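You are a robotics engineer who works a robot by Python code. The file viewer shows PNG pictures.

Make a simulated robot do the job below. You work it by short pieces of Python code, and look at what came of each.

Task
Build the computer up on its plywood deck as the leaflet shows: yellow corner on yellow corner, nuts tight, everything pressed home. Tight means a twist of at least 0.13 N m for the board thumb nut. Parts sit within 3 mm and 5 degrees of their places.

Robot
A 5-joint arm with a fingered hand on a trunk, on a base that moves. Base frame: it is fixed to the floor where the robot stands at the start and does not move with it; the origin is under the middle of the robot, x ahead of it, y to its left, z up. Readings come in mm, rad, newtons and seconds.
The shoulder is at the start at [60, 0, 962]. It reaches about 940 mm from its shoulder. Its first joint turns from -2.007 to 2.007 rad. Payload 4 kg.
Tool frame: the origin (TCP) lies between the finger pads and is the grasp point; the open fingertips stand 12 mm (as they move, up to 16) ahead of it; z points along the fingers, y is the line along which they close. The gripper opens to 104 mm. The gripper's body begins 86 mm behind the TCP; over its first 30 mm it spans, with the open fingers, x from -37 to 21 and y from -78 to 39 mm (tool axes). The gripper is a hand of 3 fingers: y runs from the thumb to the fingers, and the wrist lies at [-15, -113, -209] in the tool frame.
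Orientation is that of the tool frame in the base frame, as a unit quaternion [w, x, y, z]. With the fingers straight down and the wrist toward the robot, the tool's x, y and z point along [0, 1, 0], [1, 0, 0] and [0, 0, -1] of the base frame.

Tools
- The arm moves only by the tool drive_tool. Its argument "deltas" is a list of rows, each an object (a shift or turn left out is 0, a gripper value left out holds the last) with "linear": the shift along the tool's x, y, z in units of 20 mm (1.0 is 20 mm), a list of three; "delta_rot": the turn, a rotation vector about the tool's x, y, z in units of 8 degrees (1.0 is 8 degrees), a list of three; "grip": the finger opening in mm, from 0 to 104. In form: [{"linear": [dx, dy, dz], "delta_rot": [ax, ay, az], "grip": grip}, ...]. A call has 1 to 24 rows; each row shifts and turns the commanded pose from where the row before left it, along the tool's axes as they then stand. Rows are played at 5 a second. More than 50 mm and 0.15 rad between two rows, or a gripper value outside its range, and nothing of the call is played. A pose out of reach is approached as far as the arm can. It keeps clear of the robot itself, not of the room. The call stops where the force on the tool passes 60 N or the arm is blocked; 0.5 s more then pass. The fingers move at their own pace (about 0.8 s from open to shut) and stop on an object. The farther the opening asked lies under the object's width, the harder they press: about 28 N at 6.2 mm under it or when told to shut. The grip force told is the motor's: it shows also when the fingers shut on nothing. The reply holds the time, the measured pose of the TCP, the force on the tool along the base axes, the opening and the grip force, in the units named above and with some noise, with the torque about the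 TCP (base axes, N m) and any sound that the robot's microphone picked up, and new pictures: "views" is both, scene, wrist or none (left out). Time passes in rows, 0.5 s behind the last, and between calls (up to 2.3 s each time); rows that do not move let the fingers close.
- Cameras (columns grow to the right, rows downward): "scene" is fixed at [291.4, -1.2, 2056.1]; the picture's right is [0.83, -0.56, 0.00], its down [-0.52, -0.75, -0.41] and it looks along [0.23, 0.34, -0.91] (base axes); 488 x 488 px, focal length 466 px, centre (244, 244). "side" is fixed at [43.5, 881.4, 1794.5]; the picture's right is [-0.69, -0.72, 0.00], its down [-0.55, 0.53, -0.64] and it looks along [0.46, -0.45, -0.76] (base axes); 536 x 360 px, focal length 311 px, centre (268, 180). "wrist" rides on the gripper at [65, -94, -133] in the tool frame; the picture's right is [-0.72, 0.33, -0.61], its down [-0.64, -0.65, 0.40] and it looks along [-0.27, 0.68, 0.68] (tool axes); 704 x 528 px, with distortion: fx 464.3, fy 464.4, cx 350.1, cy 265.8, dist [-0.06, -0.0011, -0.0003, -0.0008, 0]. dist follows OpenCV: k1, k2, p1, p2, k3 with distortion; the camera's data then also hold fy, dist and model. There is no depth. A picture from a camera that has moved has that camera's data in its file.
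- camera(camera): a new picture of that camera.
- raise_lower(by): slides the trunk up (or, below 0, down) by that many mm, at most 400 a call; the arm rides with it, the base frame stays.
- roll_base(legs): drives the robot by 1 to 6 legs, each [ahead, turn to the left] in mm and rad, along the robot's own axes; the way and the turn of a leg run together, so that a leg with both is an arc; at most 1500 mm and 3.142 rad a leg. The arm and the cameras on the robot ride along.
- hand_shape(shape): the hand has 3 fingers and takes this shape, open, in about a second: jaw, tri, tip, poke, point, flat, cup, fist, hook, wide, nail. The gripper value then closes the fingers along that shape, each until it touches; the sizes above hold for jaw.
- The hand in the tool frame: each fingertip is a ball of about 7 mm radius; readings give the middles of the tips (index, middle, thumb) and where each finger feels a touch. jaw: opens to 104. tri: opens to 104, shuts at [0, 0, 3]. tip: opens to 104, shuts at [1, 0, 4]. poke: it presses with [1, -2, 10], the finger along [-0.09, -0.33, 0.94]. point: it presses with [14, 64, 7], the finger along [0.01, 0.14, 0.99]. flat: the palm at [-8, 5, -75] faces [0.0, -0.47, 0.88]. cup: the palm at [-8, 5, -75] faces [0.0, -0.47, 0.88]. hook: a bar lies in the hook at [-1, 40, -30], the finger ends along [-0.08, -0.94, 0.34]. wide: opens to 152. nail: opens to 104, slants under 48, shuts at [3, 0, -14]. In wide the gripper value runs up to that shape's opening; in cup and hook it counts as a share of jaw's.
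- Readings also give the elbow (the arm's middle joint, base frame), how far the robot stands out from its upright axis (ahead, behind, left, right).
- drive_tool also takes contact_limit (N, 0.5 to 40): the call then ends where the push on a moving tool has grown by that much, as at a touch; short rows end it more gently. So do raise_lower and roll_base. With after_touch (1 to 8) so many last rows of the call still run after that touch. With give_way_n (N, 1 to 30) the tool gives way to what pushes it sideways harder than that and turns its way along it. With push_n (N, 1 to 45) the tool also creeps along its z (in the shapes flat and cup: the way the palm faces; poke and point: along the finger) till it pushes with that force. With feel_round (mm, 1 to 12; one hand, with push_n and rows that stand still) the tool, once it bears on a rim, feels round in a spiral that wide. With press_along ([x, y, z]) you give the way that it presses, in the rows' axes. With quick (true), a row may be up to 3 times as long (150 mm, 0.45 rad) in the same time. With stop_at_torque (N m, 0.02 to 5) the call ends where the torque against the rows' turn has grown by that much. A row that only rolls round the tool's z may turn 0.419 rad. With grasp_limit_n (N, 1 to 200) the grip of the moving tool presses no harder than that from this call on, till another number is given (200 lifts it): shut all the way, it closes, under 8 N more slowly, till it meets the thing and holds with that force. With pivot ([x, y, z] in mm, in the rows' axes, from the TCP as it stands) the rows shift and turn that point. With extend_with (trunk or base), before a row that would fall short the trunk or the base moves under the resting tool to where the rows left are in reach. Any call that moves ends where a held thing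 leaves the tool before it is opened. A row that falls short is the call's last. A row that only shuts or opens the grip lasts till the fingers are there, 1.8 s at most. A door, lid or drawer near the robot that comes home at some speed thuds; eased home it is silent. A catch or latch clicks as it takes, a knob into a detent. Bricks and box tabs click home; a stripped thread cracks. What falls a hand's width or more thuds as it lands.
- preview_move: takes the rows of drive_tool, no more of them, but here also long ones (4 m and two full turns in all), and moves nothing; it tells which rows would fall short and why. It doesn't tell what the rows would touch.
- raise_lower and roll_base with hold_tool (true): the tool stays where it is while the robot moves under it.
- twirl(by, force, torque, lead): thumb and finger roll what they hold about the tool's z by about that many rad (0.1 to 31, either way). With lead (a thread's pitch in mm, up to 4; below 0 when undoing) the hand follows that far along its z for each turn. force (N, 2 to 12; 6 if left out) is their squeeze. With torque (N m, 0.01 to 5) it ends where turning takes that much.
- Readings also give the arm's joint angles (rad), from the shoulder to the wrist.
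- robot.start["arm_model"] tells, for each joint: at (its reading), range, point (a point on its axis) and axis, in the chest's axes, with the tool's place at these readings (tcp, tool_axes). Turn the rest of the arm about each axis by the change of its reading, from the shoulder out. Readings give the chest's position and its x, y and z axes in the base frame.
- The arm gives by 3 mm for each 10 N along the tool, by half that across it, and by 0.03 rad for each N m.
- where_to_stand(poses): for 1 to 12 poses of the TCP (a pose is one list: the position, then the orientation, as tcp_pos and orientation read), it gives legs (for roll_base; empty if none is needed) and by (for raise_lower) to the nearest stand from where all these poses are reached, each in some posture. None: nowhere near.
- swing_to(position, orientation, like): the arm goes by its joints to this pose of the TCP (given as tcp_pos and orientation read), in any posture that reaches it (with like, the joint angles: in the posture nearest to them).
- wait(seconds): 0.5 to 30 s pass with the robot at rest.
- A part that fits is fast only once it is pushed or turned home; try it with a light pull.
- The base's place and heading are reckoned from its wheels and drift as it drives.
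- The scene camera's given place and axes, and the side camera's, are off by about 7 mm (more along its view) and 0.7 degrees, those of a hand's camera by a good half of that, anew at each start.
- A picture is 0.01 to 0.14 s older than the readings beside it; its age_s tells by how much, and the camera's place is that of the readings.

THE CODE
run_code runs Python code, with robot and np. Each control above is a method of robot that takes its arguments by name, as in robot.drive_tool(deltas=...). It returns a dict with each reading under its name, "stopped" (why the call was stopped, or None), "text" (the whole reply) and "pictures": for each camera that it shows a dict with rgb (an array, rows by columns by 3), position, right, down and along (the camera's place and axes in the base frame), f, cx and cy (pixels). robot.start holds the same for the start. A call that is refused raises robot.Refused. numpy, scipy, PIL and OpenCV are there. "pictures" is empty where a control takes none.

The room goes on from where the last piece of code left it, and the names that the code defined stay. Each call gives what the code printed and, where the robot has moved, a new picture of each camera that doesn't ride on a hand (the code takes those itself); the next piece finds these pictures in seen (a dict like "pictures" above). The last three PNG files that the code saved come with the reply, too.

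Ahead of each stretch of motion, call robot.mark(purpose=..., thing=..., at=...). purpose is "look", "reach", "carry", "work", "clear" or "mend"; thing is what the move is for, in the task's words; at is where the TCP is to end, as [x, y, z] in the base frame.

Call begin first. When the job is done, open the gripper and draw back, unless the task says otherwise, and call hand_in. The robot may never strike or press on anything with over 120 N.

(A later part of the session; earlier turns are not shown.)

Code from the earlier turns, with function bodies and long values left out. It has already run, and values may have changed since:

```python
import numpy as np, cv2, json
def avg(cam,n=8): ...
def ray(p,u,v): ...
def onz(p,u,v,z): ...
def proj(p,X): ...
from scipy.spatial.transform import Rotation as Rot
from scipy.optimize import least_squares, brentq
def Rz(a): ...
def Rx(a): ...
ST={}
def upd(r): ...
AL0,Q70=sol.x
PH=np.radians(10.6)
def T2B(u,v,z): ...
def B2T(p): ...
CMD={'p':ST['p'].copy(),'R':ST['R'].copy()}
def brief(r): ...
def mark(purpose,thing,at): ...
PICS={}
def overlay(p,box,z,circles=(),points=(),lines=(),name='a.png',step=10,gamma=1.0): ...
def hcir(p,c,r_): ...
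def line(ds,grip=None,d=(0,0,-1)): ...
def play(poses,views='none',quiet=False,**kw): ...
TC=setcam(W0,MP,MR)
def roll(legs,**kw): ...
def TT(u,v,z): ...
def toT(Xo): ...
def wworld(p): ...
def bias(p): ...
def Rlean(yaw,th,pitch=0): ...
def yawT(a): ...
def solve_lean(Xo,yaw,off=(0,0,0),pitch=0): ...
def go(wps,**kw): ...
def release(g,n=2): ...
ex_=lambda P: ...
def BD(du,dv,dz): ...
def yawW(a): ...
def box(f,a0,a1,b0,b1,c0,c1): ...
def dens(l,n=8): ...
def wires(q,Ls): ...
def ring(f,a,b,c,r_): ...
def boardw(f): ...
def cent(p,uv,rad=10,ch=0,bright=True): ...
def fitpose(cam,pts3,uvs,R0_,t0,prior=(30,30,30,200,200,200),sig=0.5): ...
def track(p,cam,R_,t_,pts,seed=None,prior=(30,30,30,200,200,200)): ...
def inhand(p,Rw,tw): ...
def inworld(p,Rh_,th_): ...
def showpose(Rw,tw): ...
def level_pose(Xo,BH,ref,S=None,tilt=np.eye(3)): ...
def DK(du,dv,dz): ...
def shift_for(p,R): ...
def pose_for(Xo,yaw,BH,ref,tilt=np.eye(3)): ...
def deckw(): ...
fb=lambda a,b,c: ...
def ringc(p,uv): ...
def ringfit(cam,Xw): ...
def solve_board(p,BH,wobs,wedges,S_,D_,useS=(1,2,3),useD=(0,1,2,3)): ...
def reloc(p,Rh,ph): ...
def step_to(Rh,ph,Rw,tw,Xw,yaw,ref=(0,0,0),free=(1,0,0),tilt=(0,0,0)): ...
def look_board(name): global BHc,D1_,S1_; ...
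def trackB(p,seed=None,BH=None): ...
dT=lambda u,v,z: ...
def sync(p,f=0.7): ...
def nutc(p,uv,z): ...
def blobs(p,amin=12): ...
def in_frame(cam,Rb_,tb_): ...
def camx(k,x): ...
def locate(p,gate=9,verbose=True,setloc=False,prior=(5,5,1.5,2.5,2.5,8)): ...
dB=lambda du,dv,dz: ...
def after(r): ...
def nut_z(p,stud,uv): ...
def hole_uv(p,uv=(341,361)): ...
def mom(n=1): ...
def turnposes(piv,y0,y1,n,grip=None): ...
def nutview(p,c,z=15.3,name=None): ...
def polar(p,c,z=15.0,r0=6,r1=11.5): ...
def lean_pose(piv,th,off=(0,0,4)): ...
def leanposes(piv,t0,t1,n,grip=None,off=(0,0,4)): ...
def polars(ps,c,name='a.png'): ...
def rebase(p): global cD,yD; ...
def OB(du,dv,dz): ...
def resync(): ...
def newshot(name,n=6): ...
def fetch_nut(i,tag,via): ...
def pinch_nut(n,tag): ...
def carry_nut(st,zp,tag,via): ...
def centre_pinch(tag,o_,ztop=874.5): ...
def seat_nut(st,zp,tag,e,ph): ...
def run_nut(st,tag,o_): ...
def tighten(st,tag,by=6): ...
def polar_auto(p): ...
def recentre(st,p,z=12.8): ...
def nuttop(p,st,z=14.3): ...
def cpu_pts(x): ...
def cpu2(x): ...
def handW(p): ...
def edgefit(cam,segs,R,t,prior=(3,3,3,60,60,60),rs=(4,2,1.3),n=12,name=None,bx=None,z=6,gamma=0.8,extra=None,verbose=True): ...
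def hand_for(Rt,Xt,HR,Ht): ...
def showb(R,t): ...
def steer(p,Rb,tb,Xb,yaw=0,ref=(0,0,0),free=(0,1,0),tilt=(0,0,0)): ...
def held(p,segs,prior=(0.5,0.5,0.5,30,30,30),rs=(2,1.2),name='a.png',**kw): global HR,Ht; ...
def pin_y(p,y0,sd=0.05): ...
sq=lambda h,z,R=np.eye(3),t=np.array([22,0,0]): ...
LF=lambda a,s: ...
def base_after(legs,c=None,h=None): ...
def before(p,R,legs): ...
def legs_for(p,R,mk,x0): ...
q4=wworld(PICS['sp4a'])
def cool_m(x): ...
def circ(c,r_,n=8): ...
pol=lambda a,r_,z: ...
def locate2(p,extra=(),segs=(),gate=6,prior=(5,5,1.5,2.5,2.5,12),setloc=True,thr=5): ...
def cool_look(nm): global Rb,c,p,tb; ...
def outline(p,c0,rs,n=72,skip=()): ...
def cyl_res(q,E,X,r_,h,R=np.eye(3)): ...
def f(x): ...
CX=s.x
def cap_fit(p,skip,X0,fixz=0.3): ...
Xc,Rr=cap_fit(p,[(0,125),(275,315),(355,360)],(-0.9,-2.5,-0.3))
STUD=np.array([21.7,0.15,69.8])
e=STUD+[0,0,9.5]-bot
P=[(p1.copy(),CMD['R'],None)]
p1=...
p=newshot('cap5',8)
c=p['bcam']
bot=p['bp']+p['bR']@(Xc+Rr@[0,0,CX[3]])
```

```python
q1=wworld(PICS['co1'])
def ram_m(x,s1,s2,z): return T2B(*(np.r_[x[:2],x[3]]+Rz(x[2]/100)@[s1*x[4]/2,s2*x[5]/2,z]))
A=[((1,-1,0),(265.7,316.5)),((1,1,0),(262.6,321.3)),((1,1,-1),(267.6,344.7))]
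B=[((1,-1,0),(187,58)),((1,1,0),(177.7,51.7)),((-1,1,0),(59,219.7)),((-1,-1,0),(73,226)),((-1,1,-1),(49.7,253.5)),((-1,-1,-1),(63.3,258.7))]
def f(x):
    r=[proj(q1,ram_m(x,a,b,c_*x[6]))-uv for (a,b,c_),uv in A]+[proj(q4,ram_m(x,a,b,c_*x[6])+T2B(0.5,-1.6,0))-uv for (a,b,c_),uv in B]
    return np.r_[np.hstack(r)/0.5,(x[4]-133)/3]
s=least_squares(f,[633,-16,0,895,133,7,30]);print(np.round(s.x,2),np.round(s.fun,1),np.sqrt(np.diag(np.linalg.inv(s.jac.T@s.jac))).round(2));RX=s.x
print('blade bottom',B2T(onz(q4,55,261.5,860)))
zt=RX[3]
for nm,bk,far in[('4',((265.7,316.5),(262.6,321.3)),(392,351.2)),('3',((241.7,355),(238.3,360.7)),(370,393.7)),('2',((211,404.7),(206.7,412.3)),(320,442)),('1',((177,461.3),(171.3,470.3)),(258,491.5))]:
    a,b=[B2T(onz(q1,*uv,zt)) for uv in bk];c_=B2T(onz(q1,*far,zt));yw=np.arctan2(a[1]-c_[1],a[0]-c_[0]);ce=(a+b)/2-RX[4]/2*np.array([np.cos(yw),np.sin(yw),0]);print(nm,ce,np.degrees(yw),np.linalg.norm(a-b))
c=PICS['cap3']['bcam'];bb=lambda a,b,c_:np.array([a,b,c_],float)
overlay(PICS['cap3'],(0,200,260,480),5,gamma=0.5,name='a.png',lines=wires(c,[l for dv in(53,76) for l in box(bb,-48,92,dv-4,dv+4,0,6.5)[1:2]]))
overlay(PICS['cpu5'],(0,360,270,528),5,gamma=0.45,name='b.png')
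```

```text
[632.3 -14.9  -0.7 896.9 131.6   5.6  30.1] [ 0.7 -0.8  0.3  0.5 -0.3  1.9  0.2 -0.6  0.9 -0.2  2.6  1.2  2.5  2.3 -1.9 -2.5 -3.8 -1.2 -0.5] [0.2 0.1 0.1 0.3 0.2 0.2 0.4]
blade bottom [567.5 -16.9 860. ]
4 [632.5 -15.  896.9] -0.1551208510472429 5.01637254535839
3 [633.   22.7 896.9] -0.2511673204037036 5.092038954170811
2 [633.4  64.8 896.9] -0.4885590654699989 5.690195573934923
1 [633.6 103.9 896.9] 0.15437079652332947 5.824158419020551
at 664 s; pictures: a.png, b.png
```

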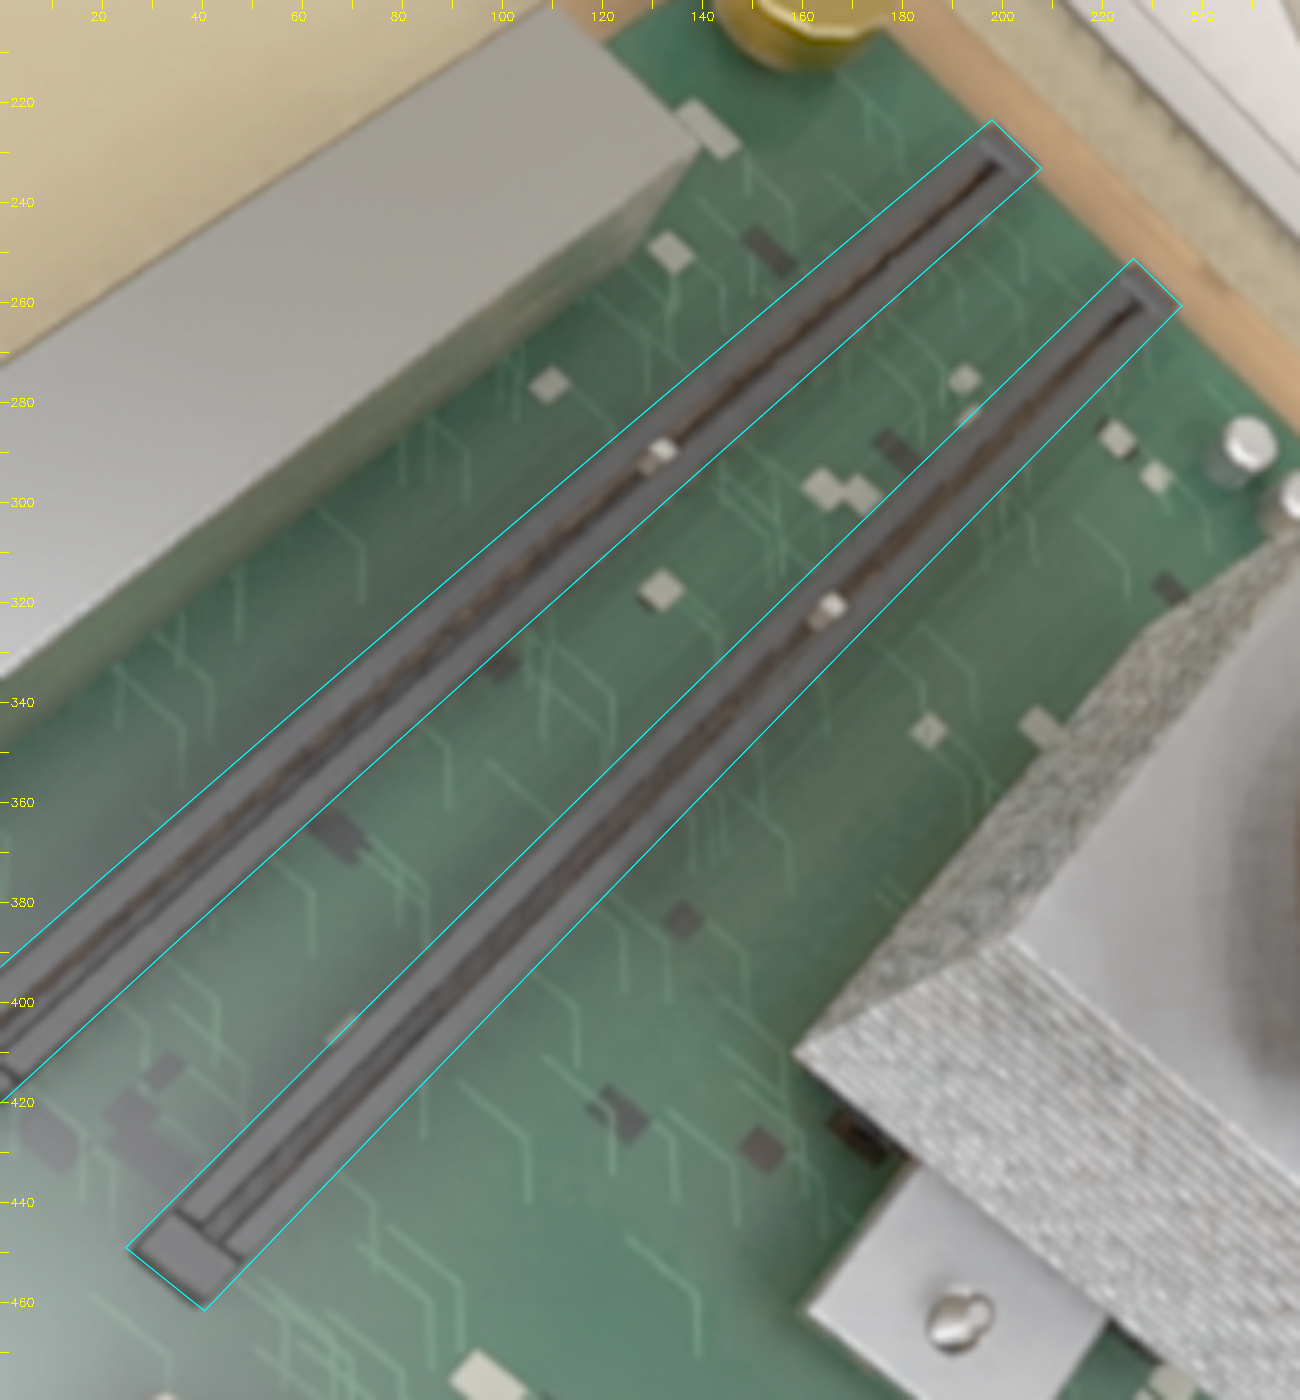

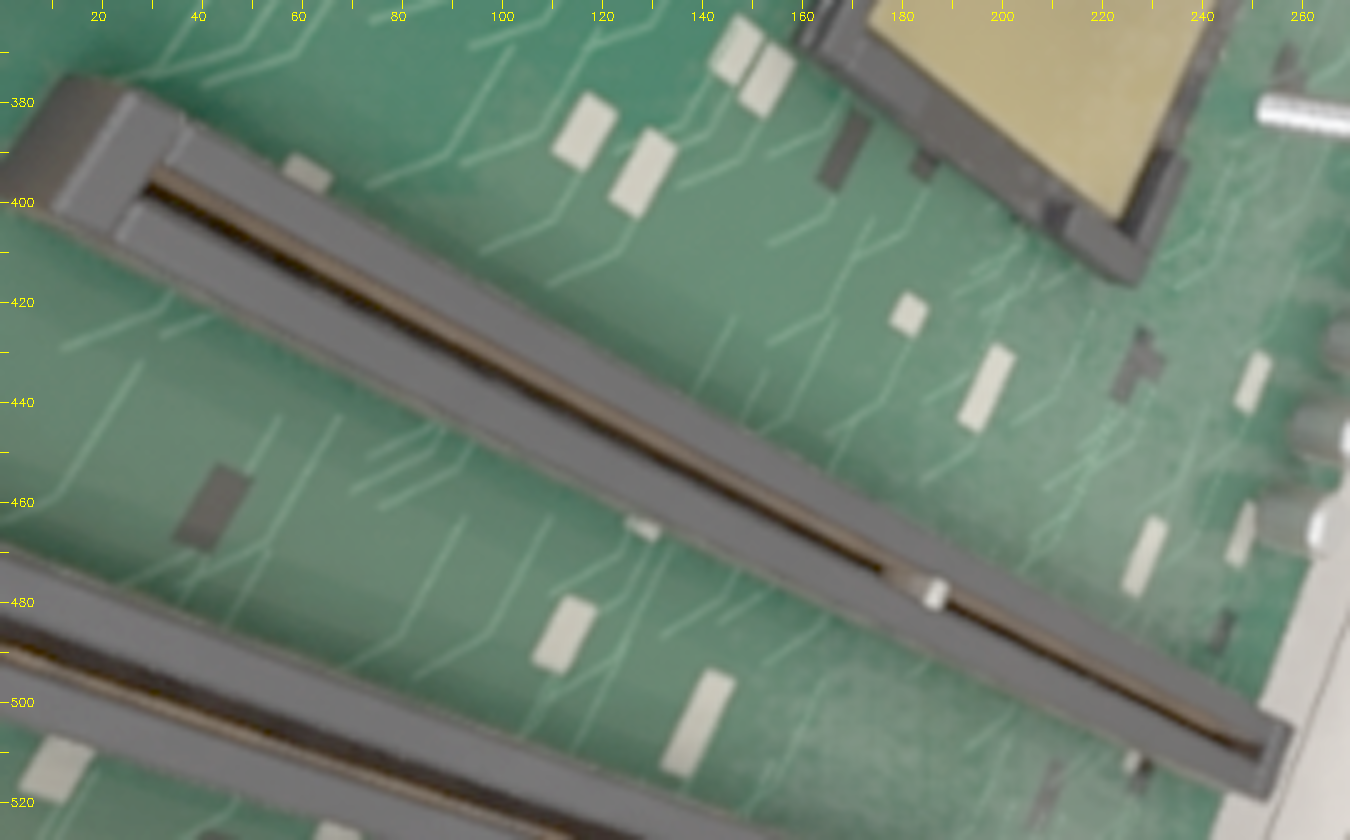

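```python
mark('clear','brown cap',CMD['p']+[0,0,40])
p1=CMD['p']+[0,0,5];play([(p1,CMD['R'],72),(p1,CMD['R'],72)],quiet=True)
mark('reach','memory stick',TT(633.5,104,885));S0=toT(ST['S'])
go([(p1+[0,0,22],AL0,0),(TT(633,S0[1]-2,1008),AL0,0)],step=35,grip=100)
p=newshot('cap6',6);locate(p,setloc=True);sync(p,0.8)
pc,Rc=CMD['p'].copy(),CMD['R'].copy();r=upd(robot.hand_shape(shape='wide'));brief(r);print(r['fingertips'])
c=p['bcam'];overlay(p,(0,0,704,528),2,step=50,lines=[hcir(c,STUD+[0,0,z],CX[2]) for z in(0,CX[3])],gamma=0.8)
```

```text
time_s=666.1 | stopped=None | force=[0.2, -0.5, 0.5] | moment=[0.01, 0.0, 0.0] | finger_gap=97.2 | grip_force=0.1 | tcpT [ 638.1  312.8 1009.7]
   off cmd [ 0.4 -0.2  1.7] [-0.002, 0.001, -0.003]
  located with 16 chips, rms 0.08 shift [ 0.6 -0.6  1.1  0.2  0.7  0.4] hand [-15.3 -73.2 114.5]
time_s=667.0 | stopped=None | force=[-0.3, 1.3, -0.5] | moment=[0.02, -0.01, -0.03] | finger_gap=151.1 | grip_force=0.0 | tcpT [ 638.2  312.5 1009.7]
[[5.8, 81.1, -13.8], [-10.9, 81.2, -10.6], [-1.5, -83.0, -14.0]]
at 667 s; pictures: scene, side, a.png
```

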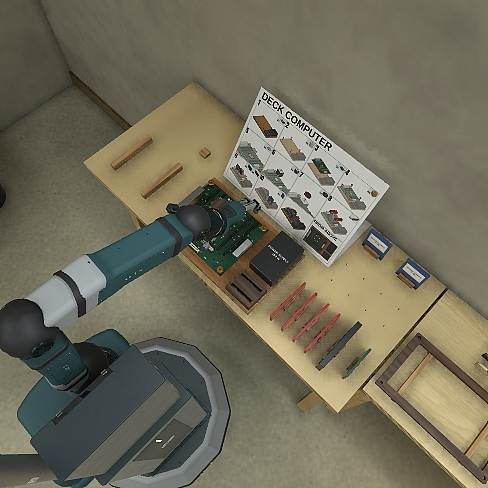

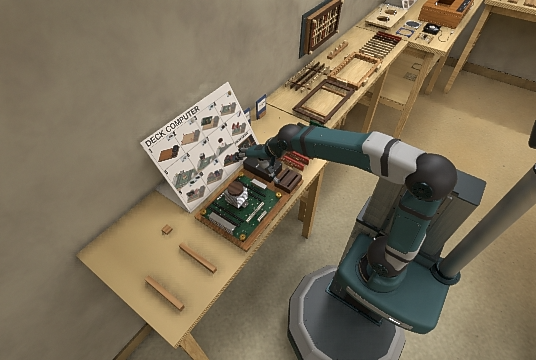

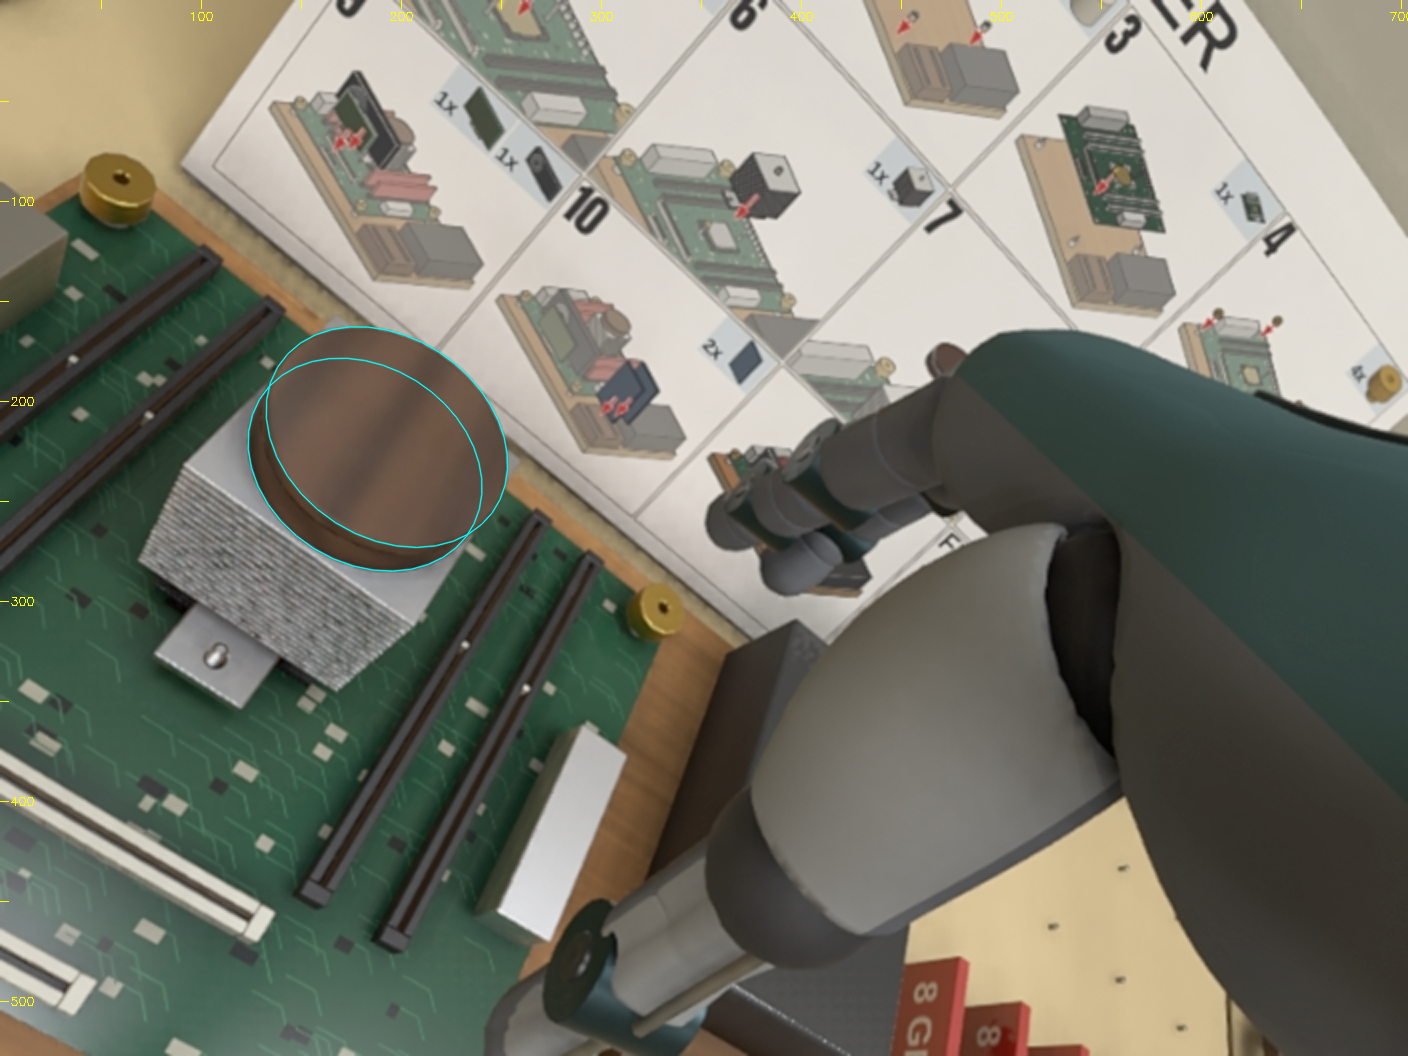

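```python
p=newshot('wide0',6);tc=dict(TC,rgb=p['rgb'])
L=[proj(TC,np.array([[5.8,y,z] for y,z in[(65.5,-30),(65.5,10)]])),proj(TC,np.array([[5.8,65.5,-10],[0,-65.5,-10]])),proj(TC,np.array([[5.8,65.5,27],[0,-65.5,27]]))]
L+=[proj(TC,np.array([[6+0.12*(-z-13),y,z] for z in(-70,-10)])) for y in(60,70,80,90)]
overlay(p,(0,0,704,528),2,step=50,lines=L,gamma=0.7)
a=avg('side');a=a[0] if isinstance(a,tuple) else a
print(type(a));overlay(a if isinstance(a,dict) else dict(rgb=a),(230,115,310,190),12,name='b.png',gamma=0.7)
```

```text
<class 'dict'>
at 667 s; pictures: a.png, b.png
```

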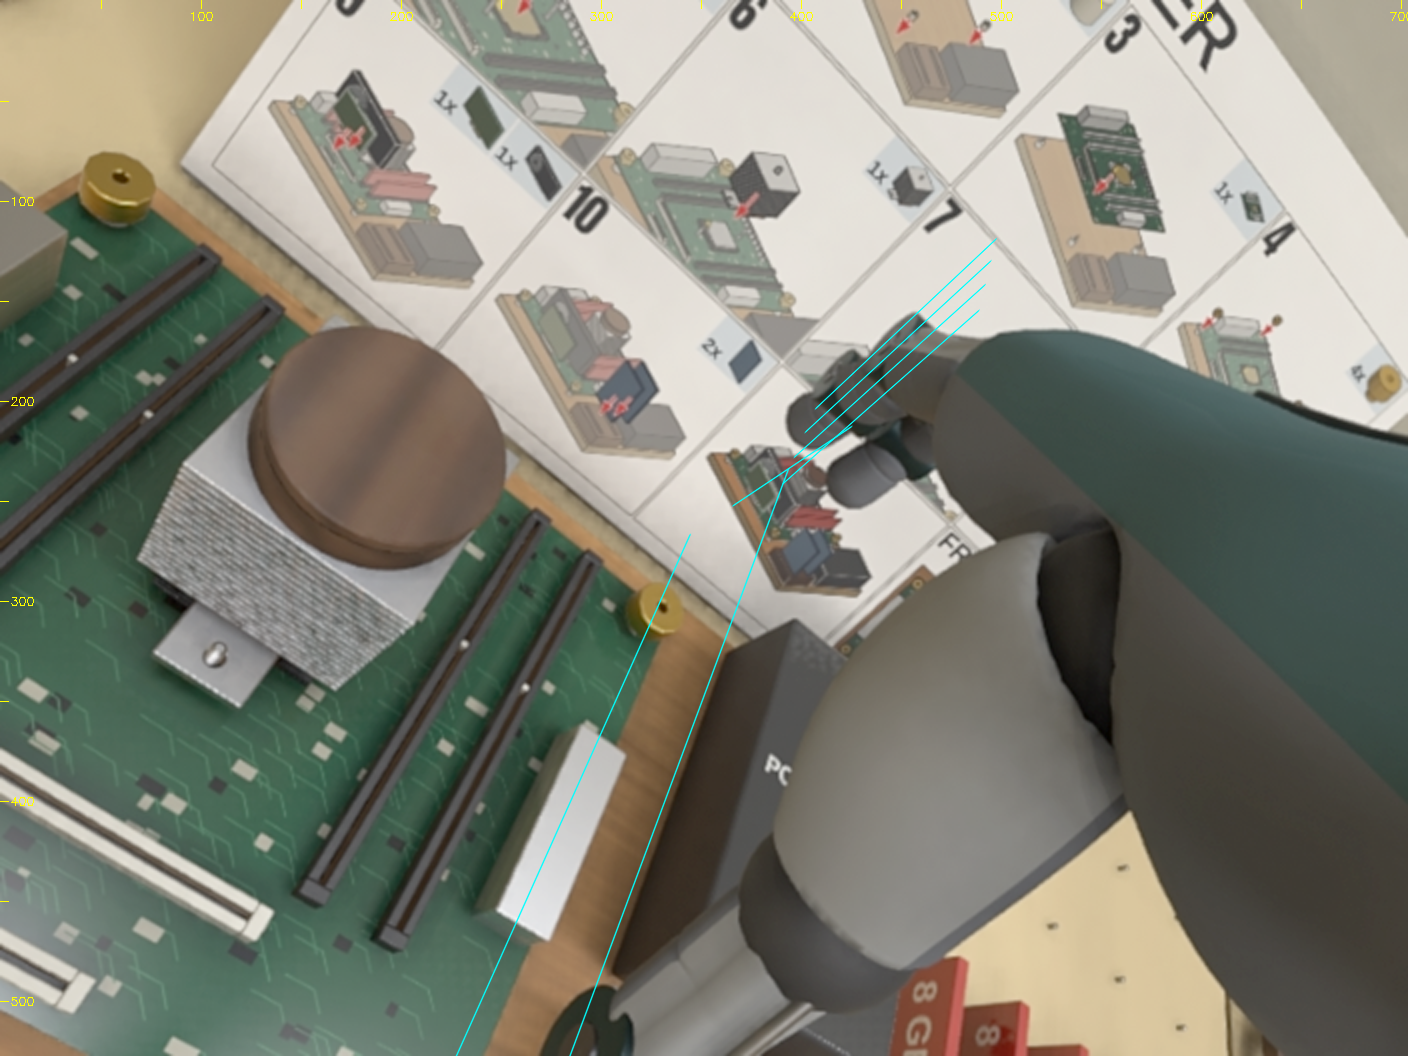

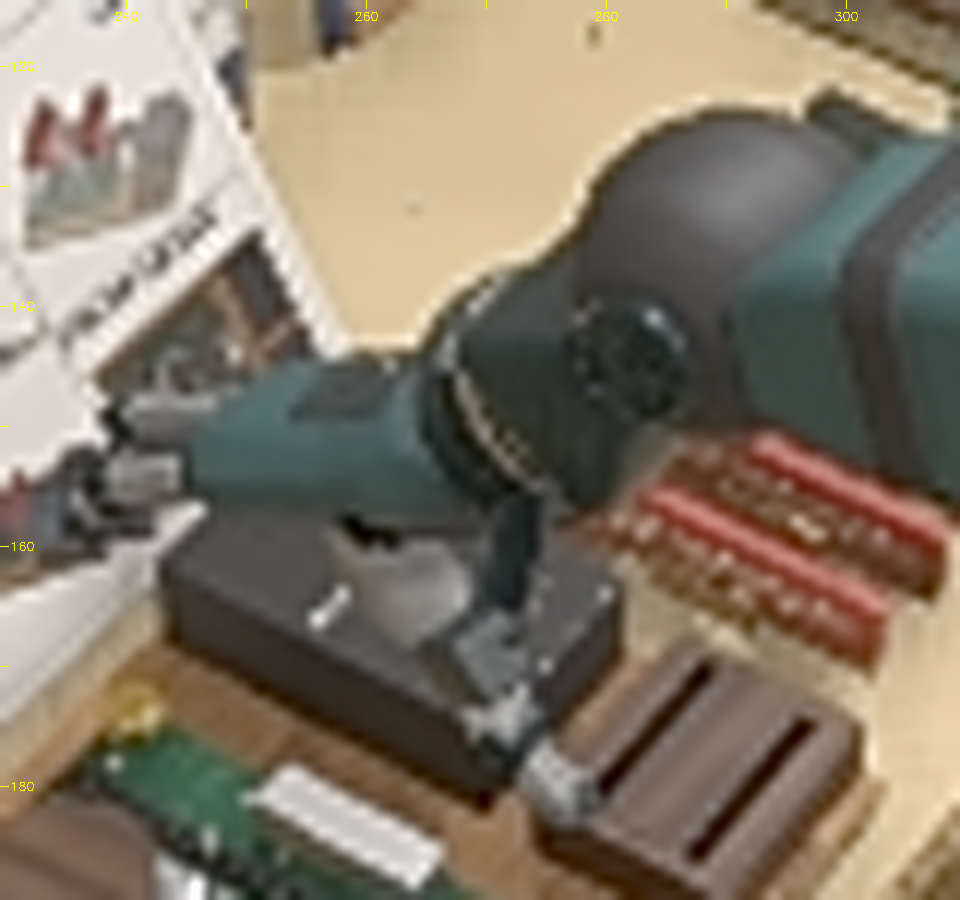

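```python
SK=np.radians(2.6);OFFR=np.array([2.7,-0.6,0])
RAM={1:(633.6,103.9),2:(633.4,64.6),3:(633,23),4:(632.5,-15.3)}
def ram_pose(Xo,yaw):
    R=Rlean(yaw-SK,0);return Xo-R@OFFR,R
pR,RR=ram_pose(TT(*RAM[1],935),yawT(0));s_=shift_for(pR,RR);print(s_)
r=roll([(s_,0)])
go([(pR+dT(-12,0,30),AL0,0),(pR,AL0,0)],step=35)
p=newshot('r1a',8);q=wworld(p);print(bias(p))
hl,ht=65.7,2.9
RW=box(bb,-hl,hl,-ht,ht,-30,0)
overlay(p,(0,0,704,528),2,step=50,lines=wires(q,[l@Rz(PH).T+T2B(*RAM[1],897) for l in RW]),gamma=0.8)
```

```text
-212.8454648986619
time_s=668.8 | stopped=None | force=[-0.4, 0.1, 0.4] | moment=[0.0, 0.04, 0.0] | finger_gap=152.1 | grip_force=0.1 | tcpT [ 634.    98.9 1009.5]
   base [159.1  56.7  88.8] shoulder [160.4 116.7 962. ] odo [148.0, 83.0, 1.731] stands [286.0, 286.0, 326.0, 570.0] off cmd [ 2.1 -1.2  0.6] [-0.002, 0.001, -0.0]
time_s=670.1 | stopped=None | force=[0.2, 0.2, -0.9] | moment=[-0.01, 0.03, 0.02] | finger_gap=152.1 | grip_force=0.0 | tcpT [634.4  94.7 936.3]
   off cmd [ 1.4 -0.8  1.3] [-0.003, 0.003, 0.004]
[ 1.1 -0.2  0. ]
at 670 s; pictures: scene, side, a.png
```

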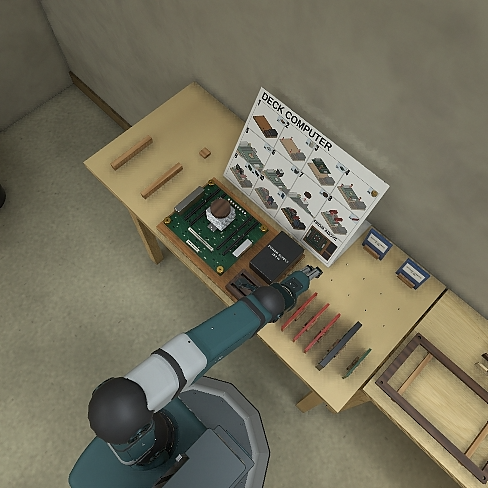

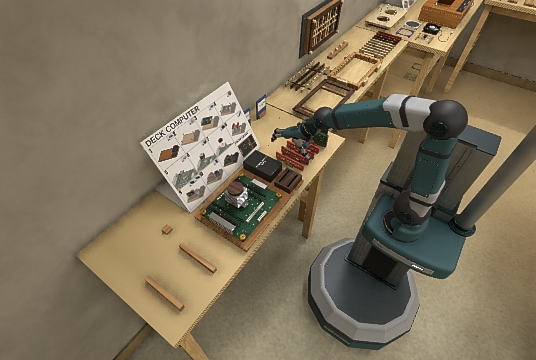

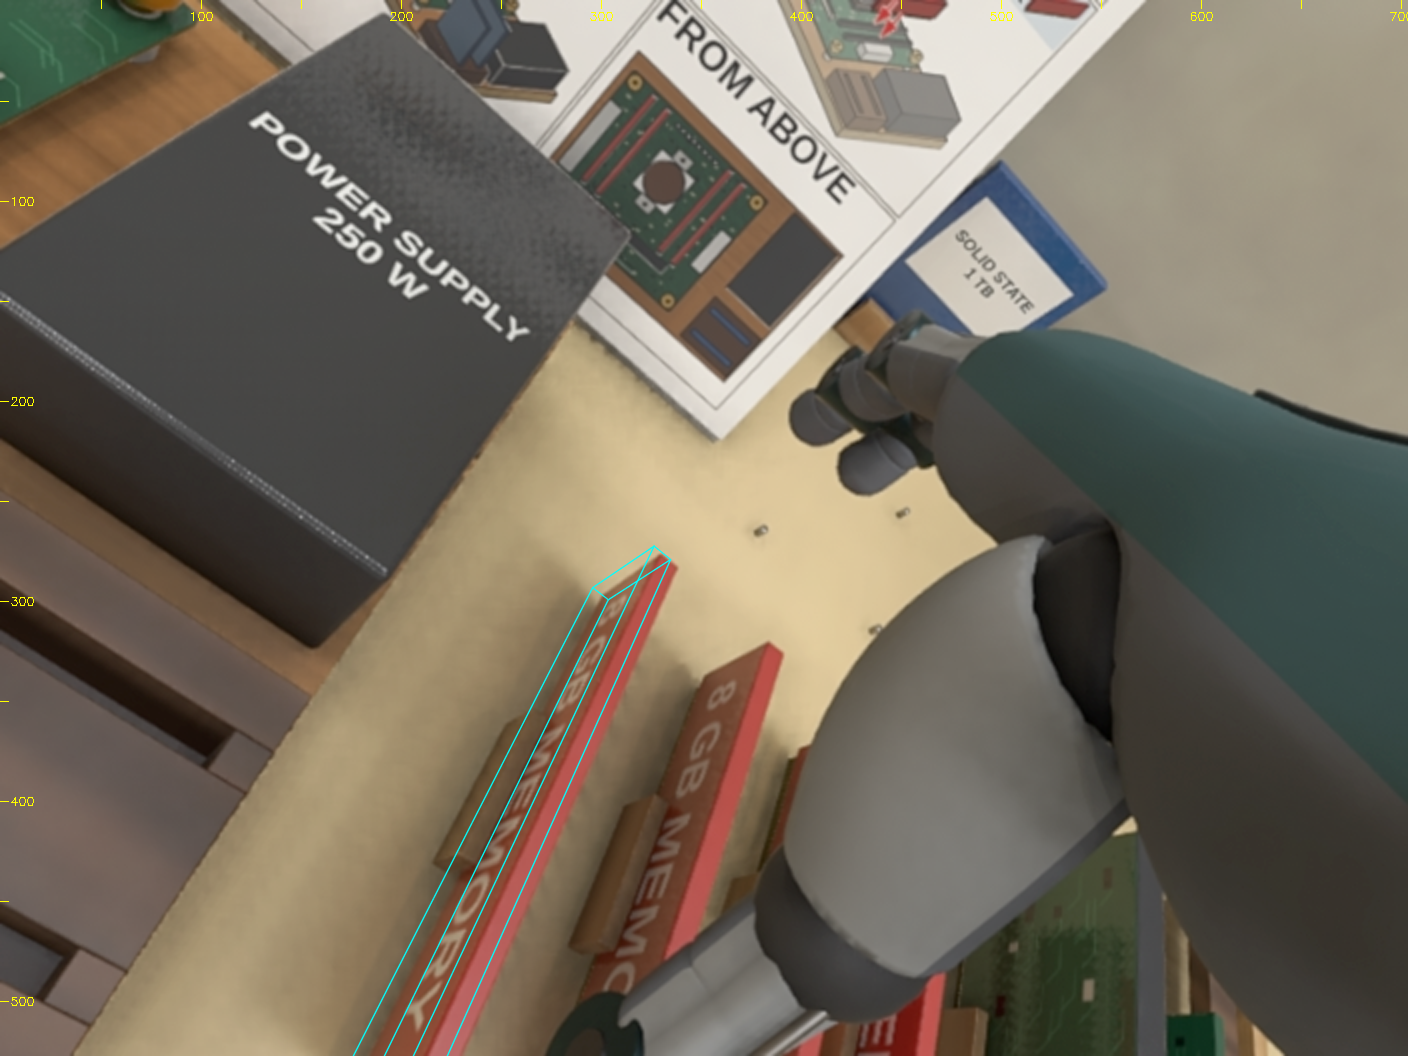

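```python
RED=(1,-1,0)
def ram_segs(x0=-50):
    return [((x0,-ht,0),(0,-ht,0),RED),((5,-ht,0),(62,-ht,0),RED),((hl,-2,0),(hl,2,0),RED),((hl,ht,-3),(hl,ht,-27),RED),((30,ht,-30),(62,ht,-30),RED),((x0,ht,-30),(-27,ht,-30),RED),((x0,ht,0),(0,ht,0),(1,0,0)),((5,ht,0),(62,ht,0),(1,0,0))]
a,b=onz(q,330.5,276.5,897),onz(q,338.7,283.3,897);c_=onz(q,229,527,897);print(B2T(a),B2T(b),B2T(c_))
yw=np.arctan2(*(b-c_)[[1,0]]);tw=(a+b)/2-hl*np.array([np.cos(yw),np.sin(yw),0]);Rw=Rz(yw);showpose(Rw,tw)
Rw,tw=edgefit(q,ram_segs(),Rw,tw,prior=(2,2,0.3,25,1,15),rs=(2.5,1.5),name='a.png',z=4.5);showpose(Rw,tw)
```

```text
[698.9 103.9 897. ] [698.8  98.  897. ] [575.3  99.  897. ]
  centre [633.2 101.5 897. ] rot about u,v,z deg [0.0, 0.0, -0.46]
  edgefit 95 of 96 med [-0.1 -0.1  0.  -0.  -0.1  0.1  0.1  0.1] shift [  0.   -0.2   0.1 -18.9   0.1   3.7] sd [0.3 0.1 0.3 1.9 1.  0.7]
  centre [633.2 101.3 897.1] rot about u,v,z deg [-1.06, 0.2, -0.25]
at 670 s; pictures: a.png
```

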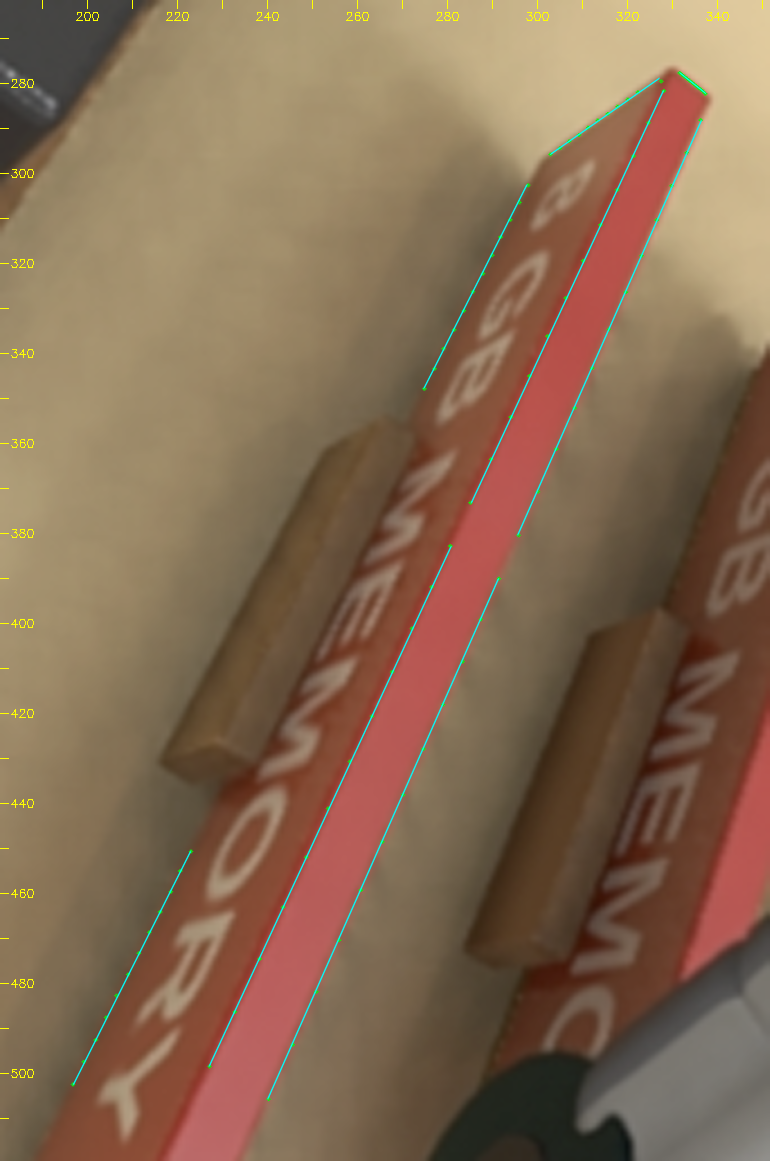

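```python
sync(p,0.9);RC=B2T(tw);ry=Rot.from_matrix(Rz(-PH)@Rw).as_rotvec()[2]
def ram_target(z):
    pR,RR,al,q7,th=solve_lean(TT(RC[0],RC[1],z),yawT(np.degrees(ry-SK)),OFFR+[0,0,-6]);print(' lean',round(np.degrees(th),2));return pR,al,q7
pR,al,q7=ram_target(891)
go([(pR+[0,0,18],al,q7),(pR,al,q7)],step=20,grip=144)
p=newshot('r1b',6);q=wworld(p);ph,Rh=handW(p);print(bias(p),ST['r']['fingertips'])
Rw,tw=edgefit(q,ram_segs(-35),Rw,tw,prior=(1,1,0.5,10,1,5),rs=(3,1.5),name='a.png',z=3.5);showpose(Rw,tw)
print('tips in stick',[np.round(Rw.T@(ph+Rh@np.array(t_)-tw),1) for t_ in ST['r']['fingertips']])
overlay(p,(100,150,500,528),3,step=20,name='b.png',gamma=0.8)
```

```text
lean -0.37
time_s=671.3 | stopped=None | force=[-0.1, 0.1, 0.1] | moment=[0.0, 0.03, 0.01] | finger_gap=145.1 | grip_force=0.0 | tcpT [633.5  93.5 886.5]
   off cmd [0.8 0.5 1.5] [-0.001, 0.002, -0.004]
[-0.4 -0.4  0.9] [[5.9, 77.1, -9.8], [-11.1, 77.9, -10.1], [0.3, -77.9, -11.0]]
  edgefit 94 of 96 med [-0.2 -0.  -0.  -0.1 -0.1  0.1  0.1  0.1] shift [-0.2  0.4  1.1 -9.8  0.1 -2.4] sd [0.7 0.2 0.6 2.7 1.  0.8]
  centre [633.1 101.7 898.2] rot about u,v,z deg [-1.62, 0.31, -0.39]
tips in stick [array([77.6, -0.9, -2.6]), array([ 77.6, -17.9,  -2.6]), array([-77.5,   0.5,  -1.9])]
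at 671 s; pictures: scene, side, a.png, b.png
```

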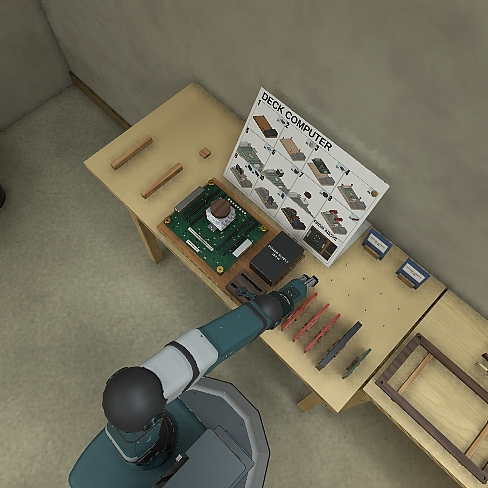

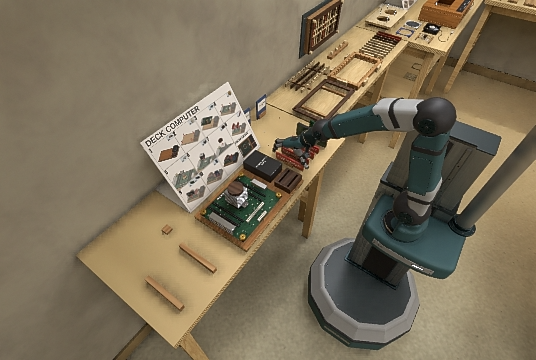

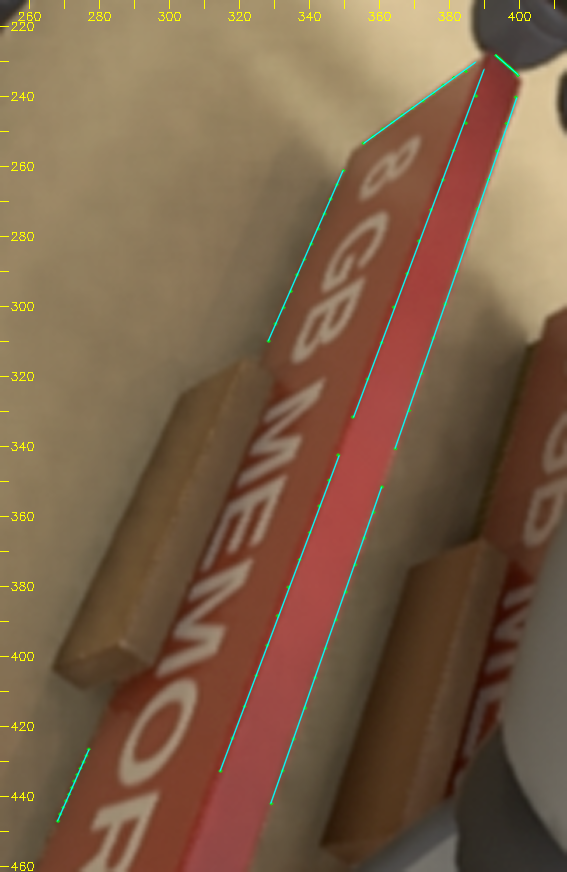

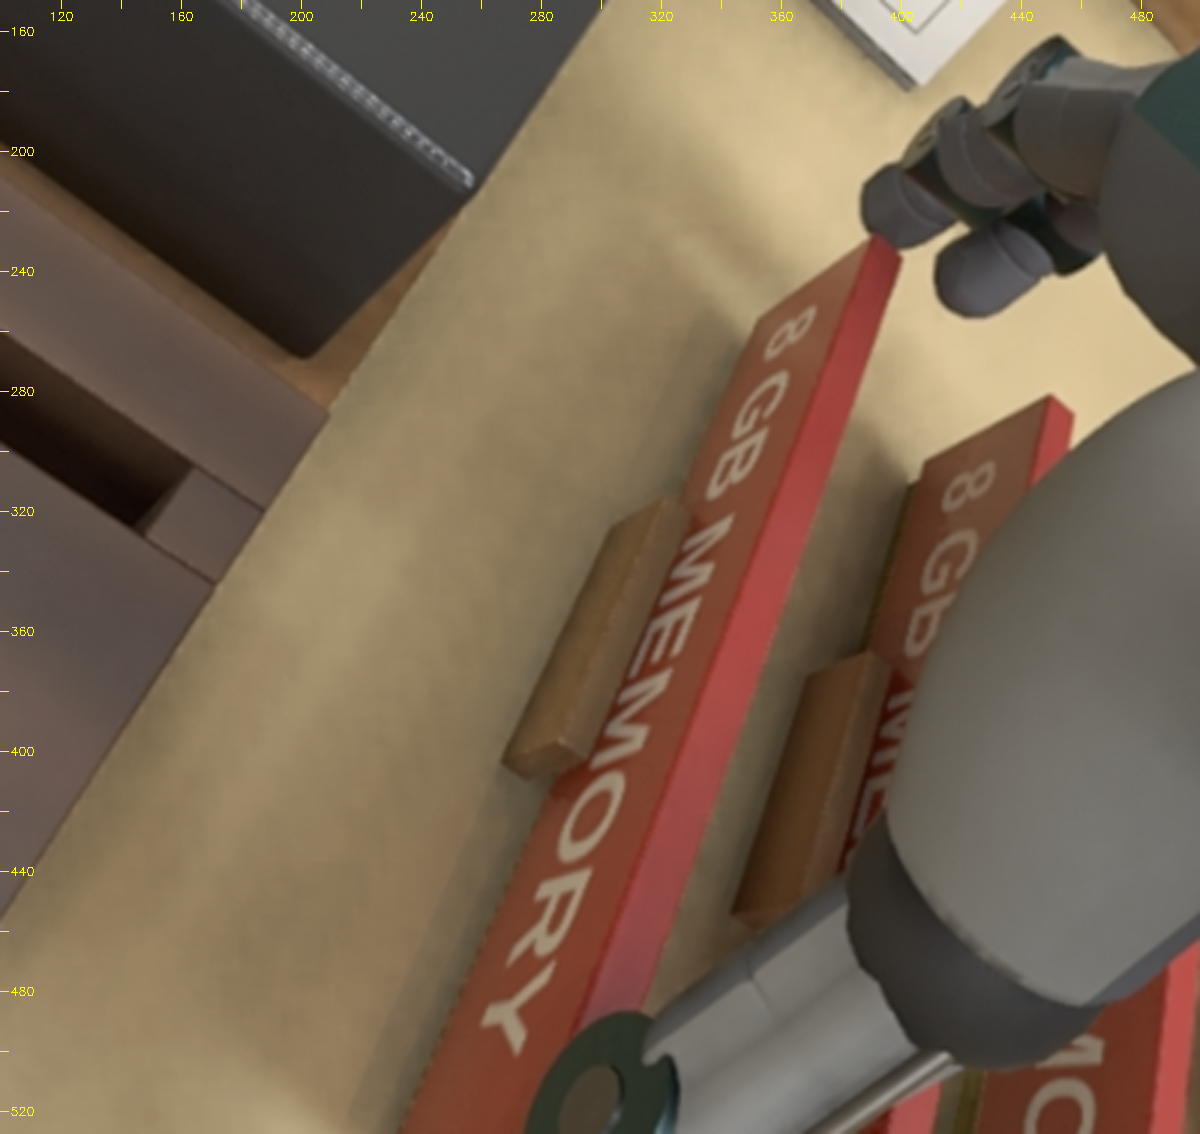

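```python
p1=CMD['p']-[0,0,1.2]
r=play([(p1,CMD['R'],136),(p1,CMD['R'],122),(p1,CMD['R'],122)],grasp_limit_n=9);print(r['fingertips'])
p=newshot('r1c',6);q=wworld(p);ph,Rh=handW(p)
Rw,tw=edgefit(q,ram_segs(-35),Rw,tw,prior=(1,1,0.5,20,2,8),rs=(3,1.5));showpose(Rw,tw)
print('tips in stick',[np.round(Rw.T@(ph+Rh@np.array(t_)-tw),1) for t_ in ST['r']['fingertips']])
overlay(p,(200,150,500,528),3,step=20,name='b.png',gamma=0.8)
```

```text
time_s=672.7 | stopped=None | force=[-1.3, 0.2, 2.3] | moment=[-0.01, 0.08, 0.02] | finger_gap=137.4 | grip_force=9.1 | tcpT [632.6  91.6 887.1]
   > mean force: [-0.24, 0.19, 0.9]
   > touch: [[5.6, 68.3, -12.2], -, [-0.7, -64.3, -11.2]]
   off cmd [ 0.3 -1.5  3.3] [-0.001, 0.002, -0.004]
[[5.6, 74.4, -7.7], [-10.7, 72.5, -6.6], [-0.1, -74.8, -7.2]]
  edgefit 95 of 96 med [-0.  -0.1  0.1 -1.2 -0.1  0.   0.1  0.1] shift [ 0.   0.4  0.7 17.3 18.1  2.7] sd [0.8 0.3 0.6 3.8 7.1 3.9]
  centre [633.2 102.1 898.9] rot about u,v,z deg [-0.45, 1.15, -0.22]
tips in stick [array([75.8, -1.9, -4.9]), array([ 73.1, -18.1,  -6.1]), array([-73.5,  -0.2,  -8.2])]
at 673 s; pictures: scene, side, b.png
```

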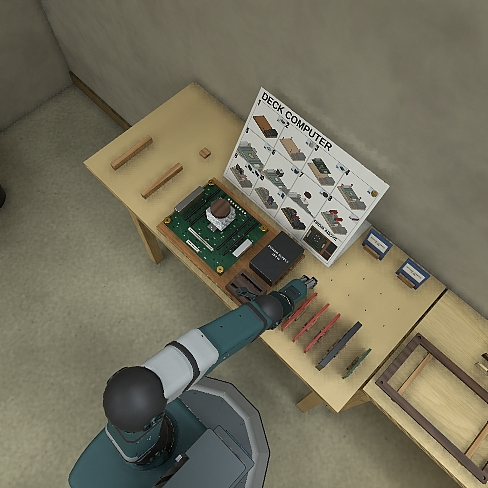

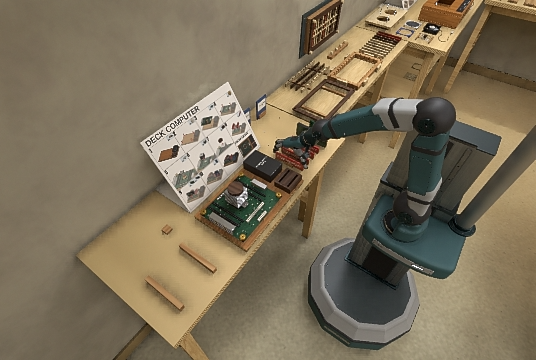

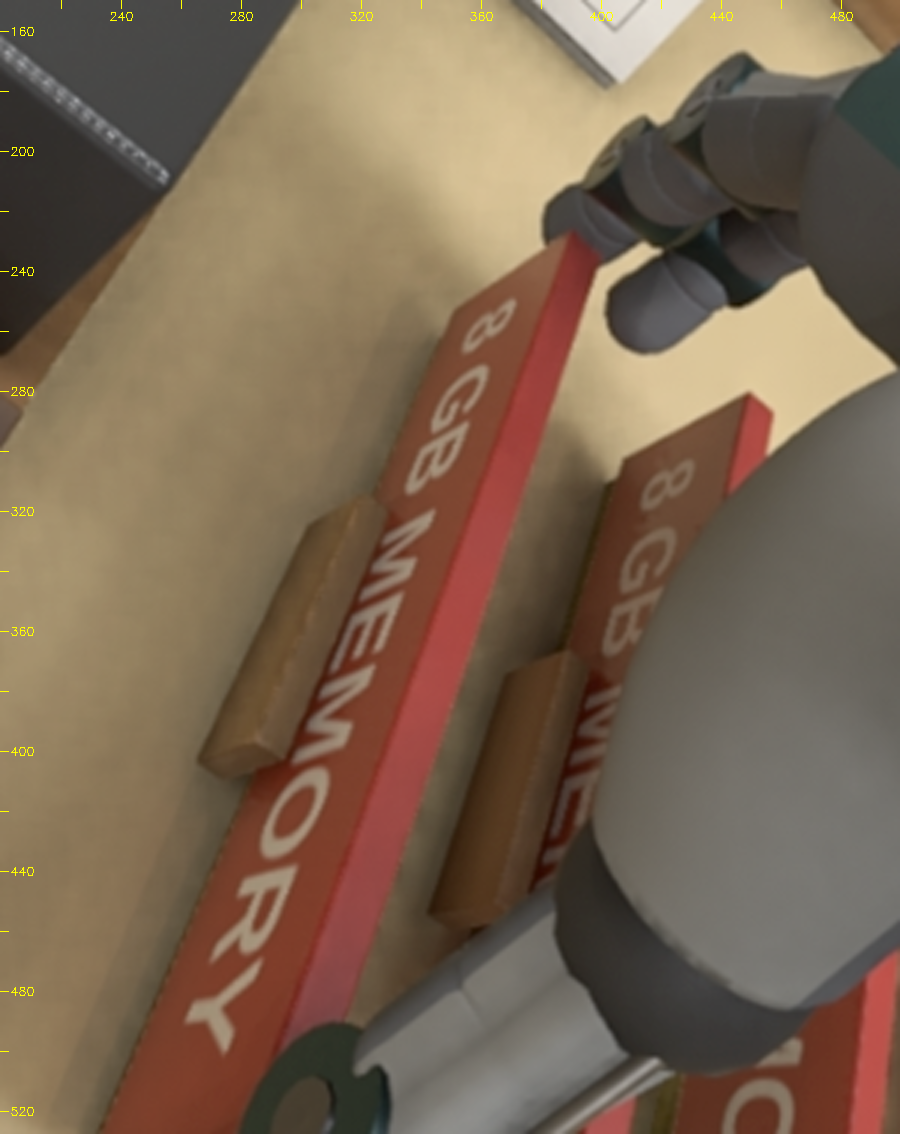

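```python
def onx(uv,x):
    o,d=ray(TC,*uv);return o+d*(x-o[0])/d[0]
for x in(7,9,11):
    print(x,'wide IP',onx((300,517),x),' jaw79 IP',onx((294,474),x),' tip52 IP',onx((305,447),x),' tip15 IP',onx((318,400),x))
for x in(13,15,17): print(x,'index DIP wide',onx((404,201),x),'PIP',onx((434,183),x+2),' jaw79 DIP',onx((371,247),x),'PIP',onx((409,219),x+2))
print(proj(TC,np.array(ST['r']['fingertips'])))
```

```text
7 wide IP [  7.  -62.9 -28.2]  jaw79 IP [  7.  -50.6 -15.9]  tip52 IP [  7.  -42.1 -15.5]  tip15 IP [  7.  -24.7 -10.6]
9 wide IP [  9.  -64.  -31.7]  jaw79 IP [  9.  -52.  -19.9]  tip52 IP [  9.  -43.9 -19.5]  tip15 IP [  9.  -27.  -14.7]
11 wide IP [ 11.  -65.1 -35.3]  jaw79 IP [ 11.  -53.5 -23.9]  tip52 IP [ 11.  -45.7 -23.5]  tip15 IP [ 11.  -29.4 -18.9]
13 index DIP wide [ 13.   73.8 -20.9] PIP [ 15.   63.7 -43.9]  jaw79 DIP [13.  48.6 -9.6] PIP [ 15.   45.5 -35.9]
15 index DIP wide [ 15.   67.5 -25.2] PIP [ 17.   57.6 -47.5]  jaw79 DIP [ 15.   43.3 -14.3] PIP [ 17.   40.1 -39.7]
17 index DIP wide [ 17.   61.3 -29.4] PIP [ 19.   51.4 -51. ]  jaw79 DIP [ 17.  38. -19.] PIP [ 19.   34.7 -43.6]
[[395.8 224.9]
 [416.7 250.9]
 [259.8 575.9]]
at 673 s; pictures: none, as the robot has not moved
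```

```python
mark('carry','memory stick',OB(22,76,26))
HR,Ht=Rh.T@Rw,Rh.T@(tw-ph);print(Ht)
r=play(line([2.5,3,3.5],d=(0,0,1)),grasp_limit_n=6);print(r['fingertips'])
def ram_inhand(nm,prior=(1,1,1,20,10,8),name=None):
    global HR,Ht,p
    p=newshot(nm,6);tc=dict(TC,rgb=p['rgb']);HR,Ht=edgefit(tc,ram_segs(-35),HR,Ht,prior=prior,rs=(3,1.5),name=name,z=3.5)
    print('  ends in hand',np.round([Ht+HR@[sg*hl,0,0] for sg in(1,-1)],1).tolist(),'roll',round(np.degrees(np.arcsin(HR[0,2])),1))
print('  ends in hand',np.round([Ht+HR@[sg*hl,0,0] for sg in(1,-1)],1).tolist())
ram_inhand('r1d');overlay(p,(200,150,500,528),3,step=20,name='b.png',gamma=0.8)
```

```text
[  3.8  -1.3 -14. ]
time_s=673.7 | stopped=None | force=[0.0, -0.4, -0.7] | moment=[-0.02, 0.01, -0.02] | finger_gap=132.5 | grip_force=6.0 | tcpT [632.9  92.8 894.5]
   > touch: [[6.4, 68.4, -10.1], -, [-0.4, -63.5, -11.5]]
   off cmd [ 0.3 -0.3  1.7] [-0.001, 0.002, -0.004]
[[6.3, 73.4, -7.1], [-11.4, 70.7, -4.2], [-0.5, -73.7, -5.2]]
  ends in hand [[7.0, 64.3, -12.8], [0.5, -66.9, -15.3]]
  edgefit 89 of 96 med [-0.   0.   0.1 -1.5 -0.1 -0.   0.1  0. ] shift [ 0.1  0.1  0.5 13.6 -7.5  7.7] sd [0.3 0.8 0.6 8.  3.1 4. ]
  ends in hand [[6.6, 64.4, -11.4], [1.2, -66.8, -15.7]] roll 0.6
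at 674 s; pictures: scene, side, b.png
```

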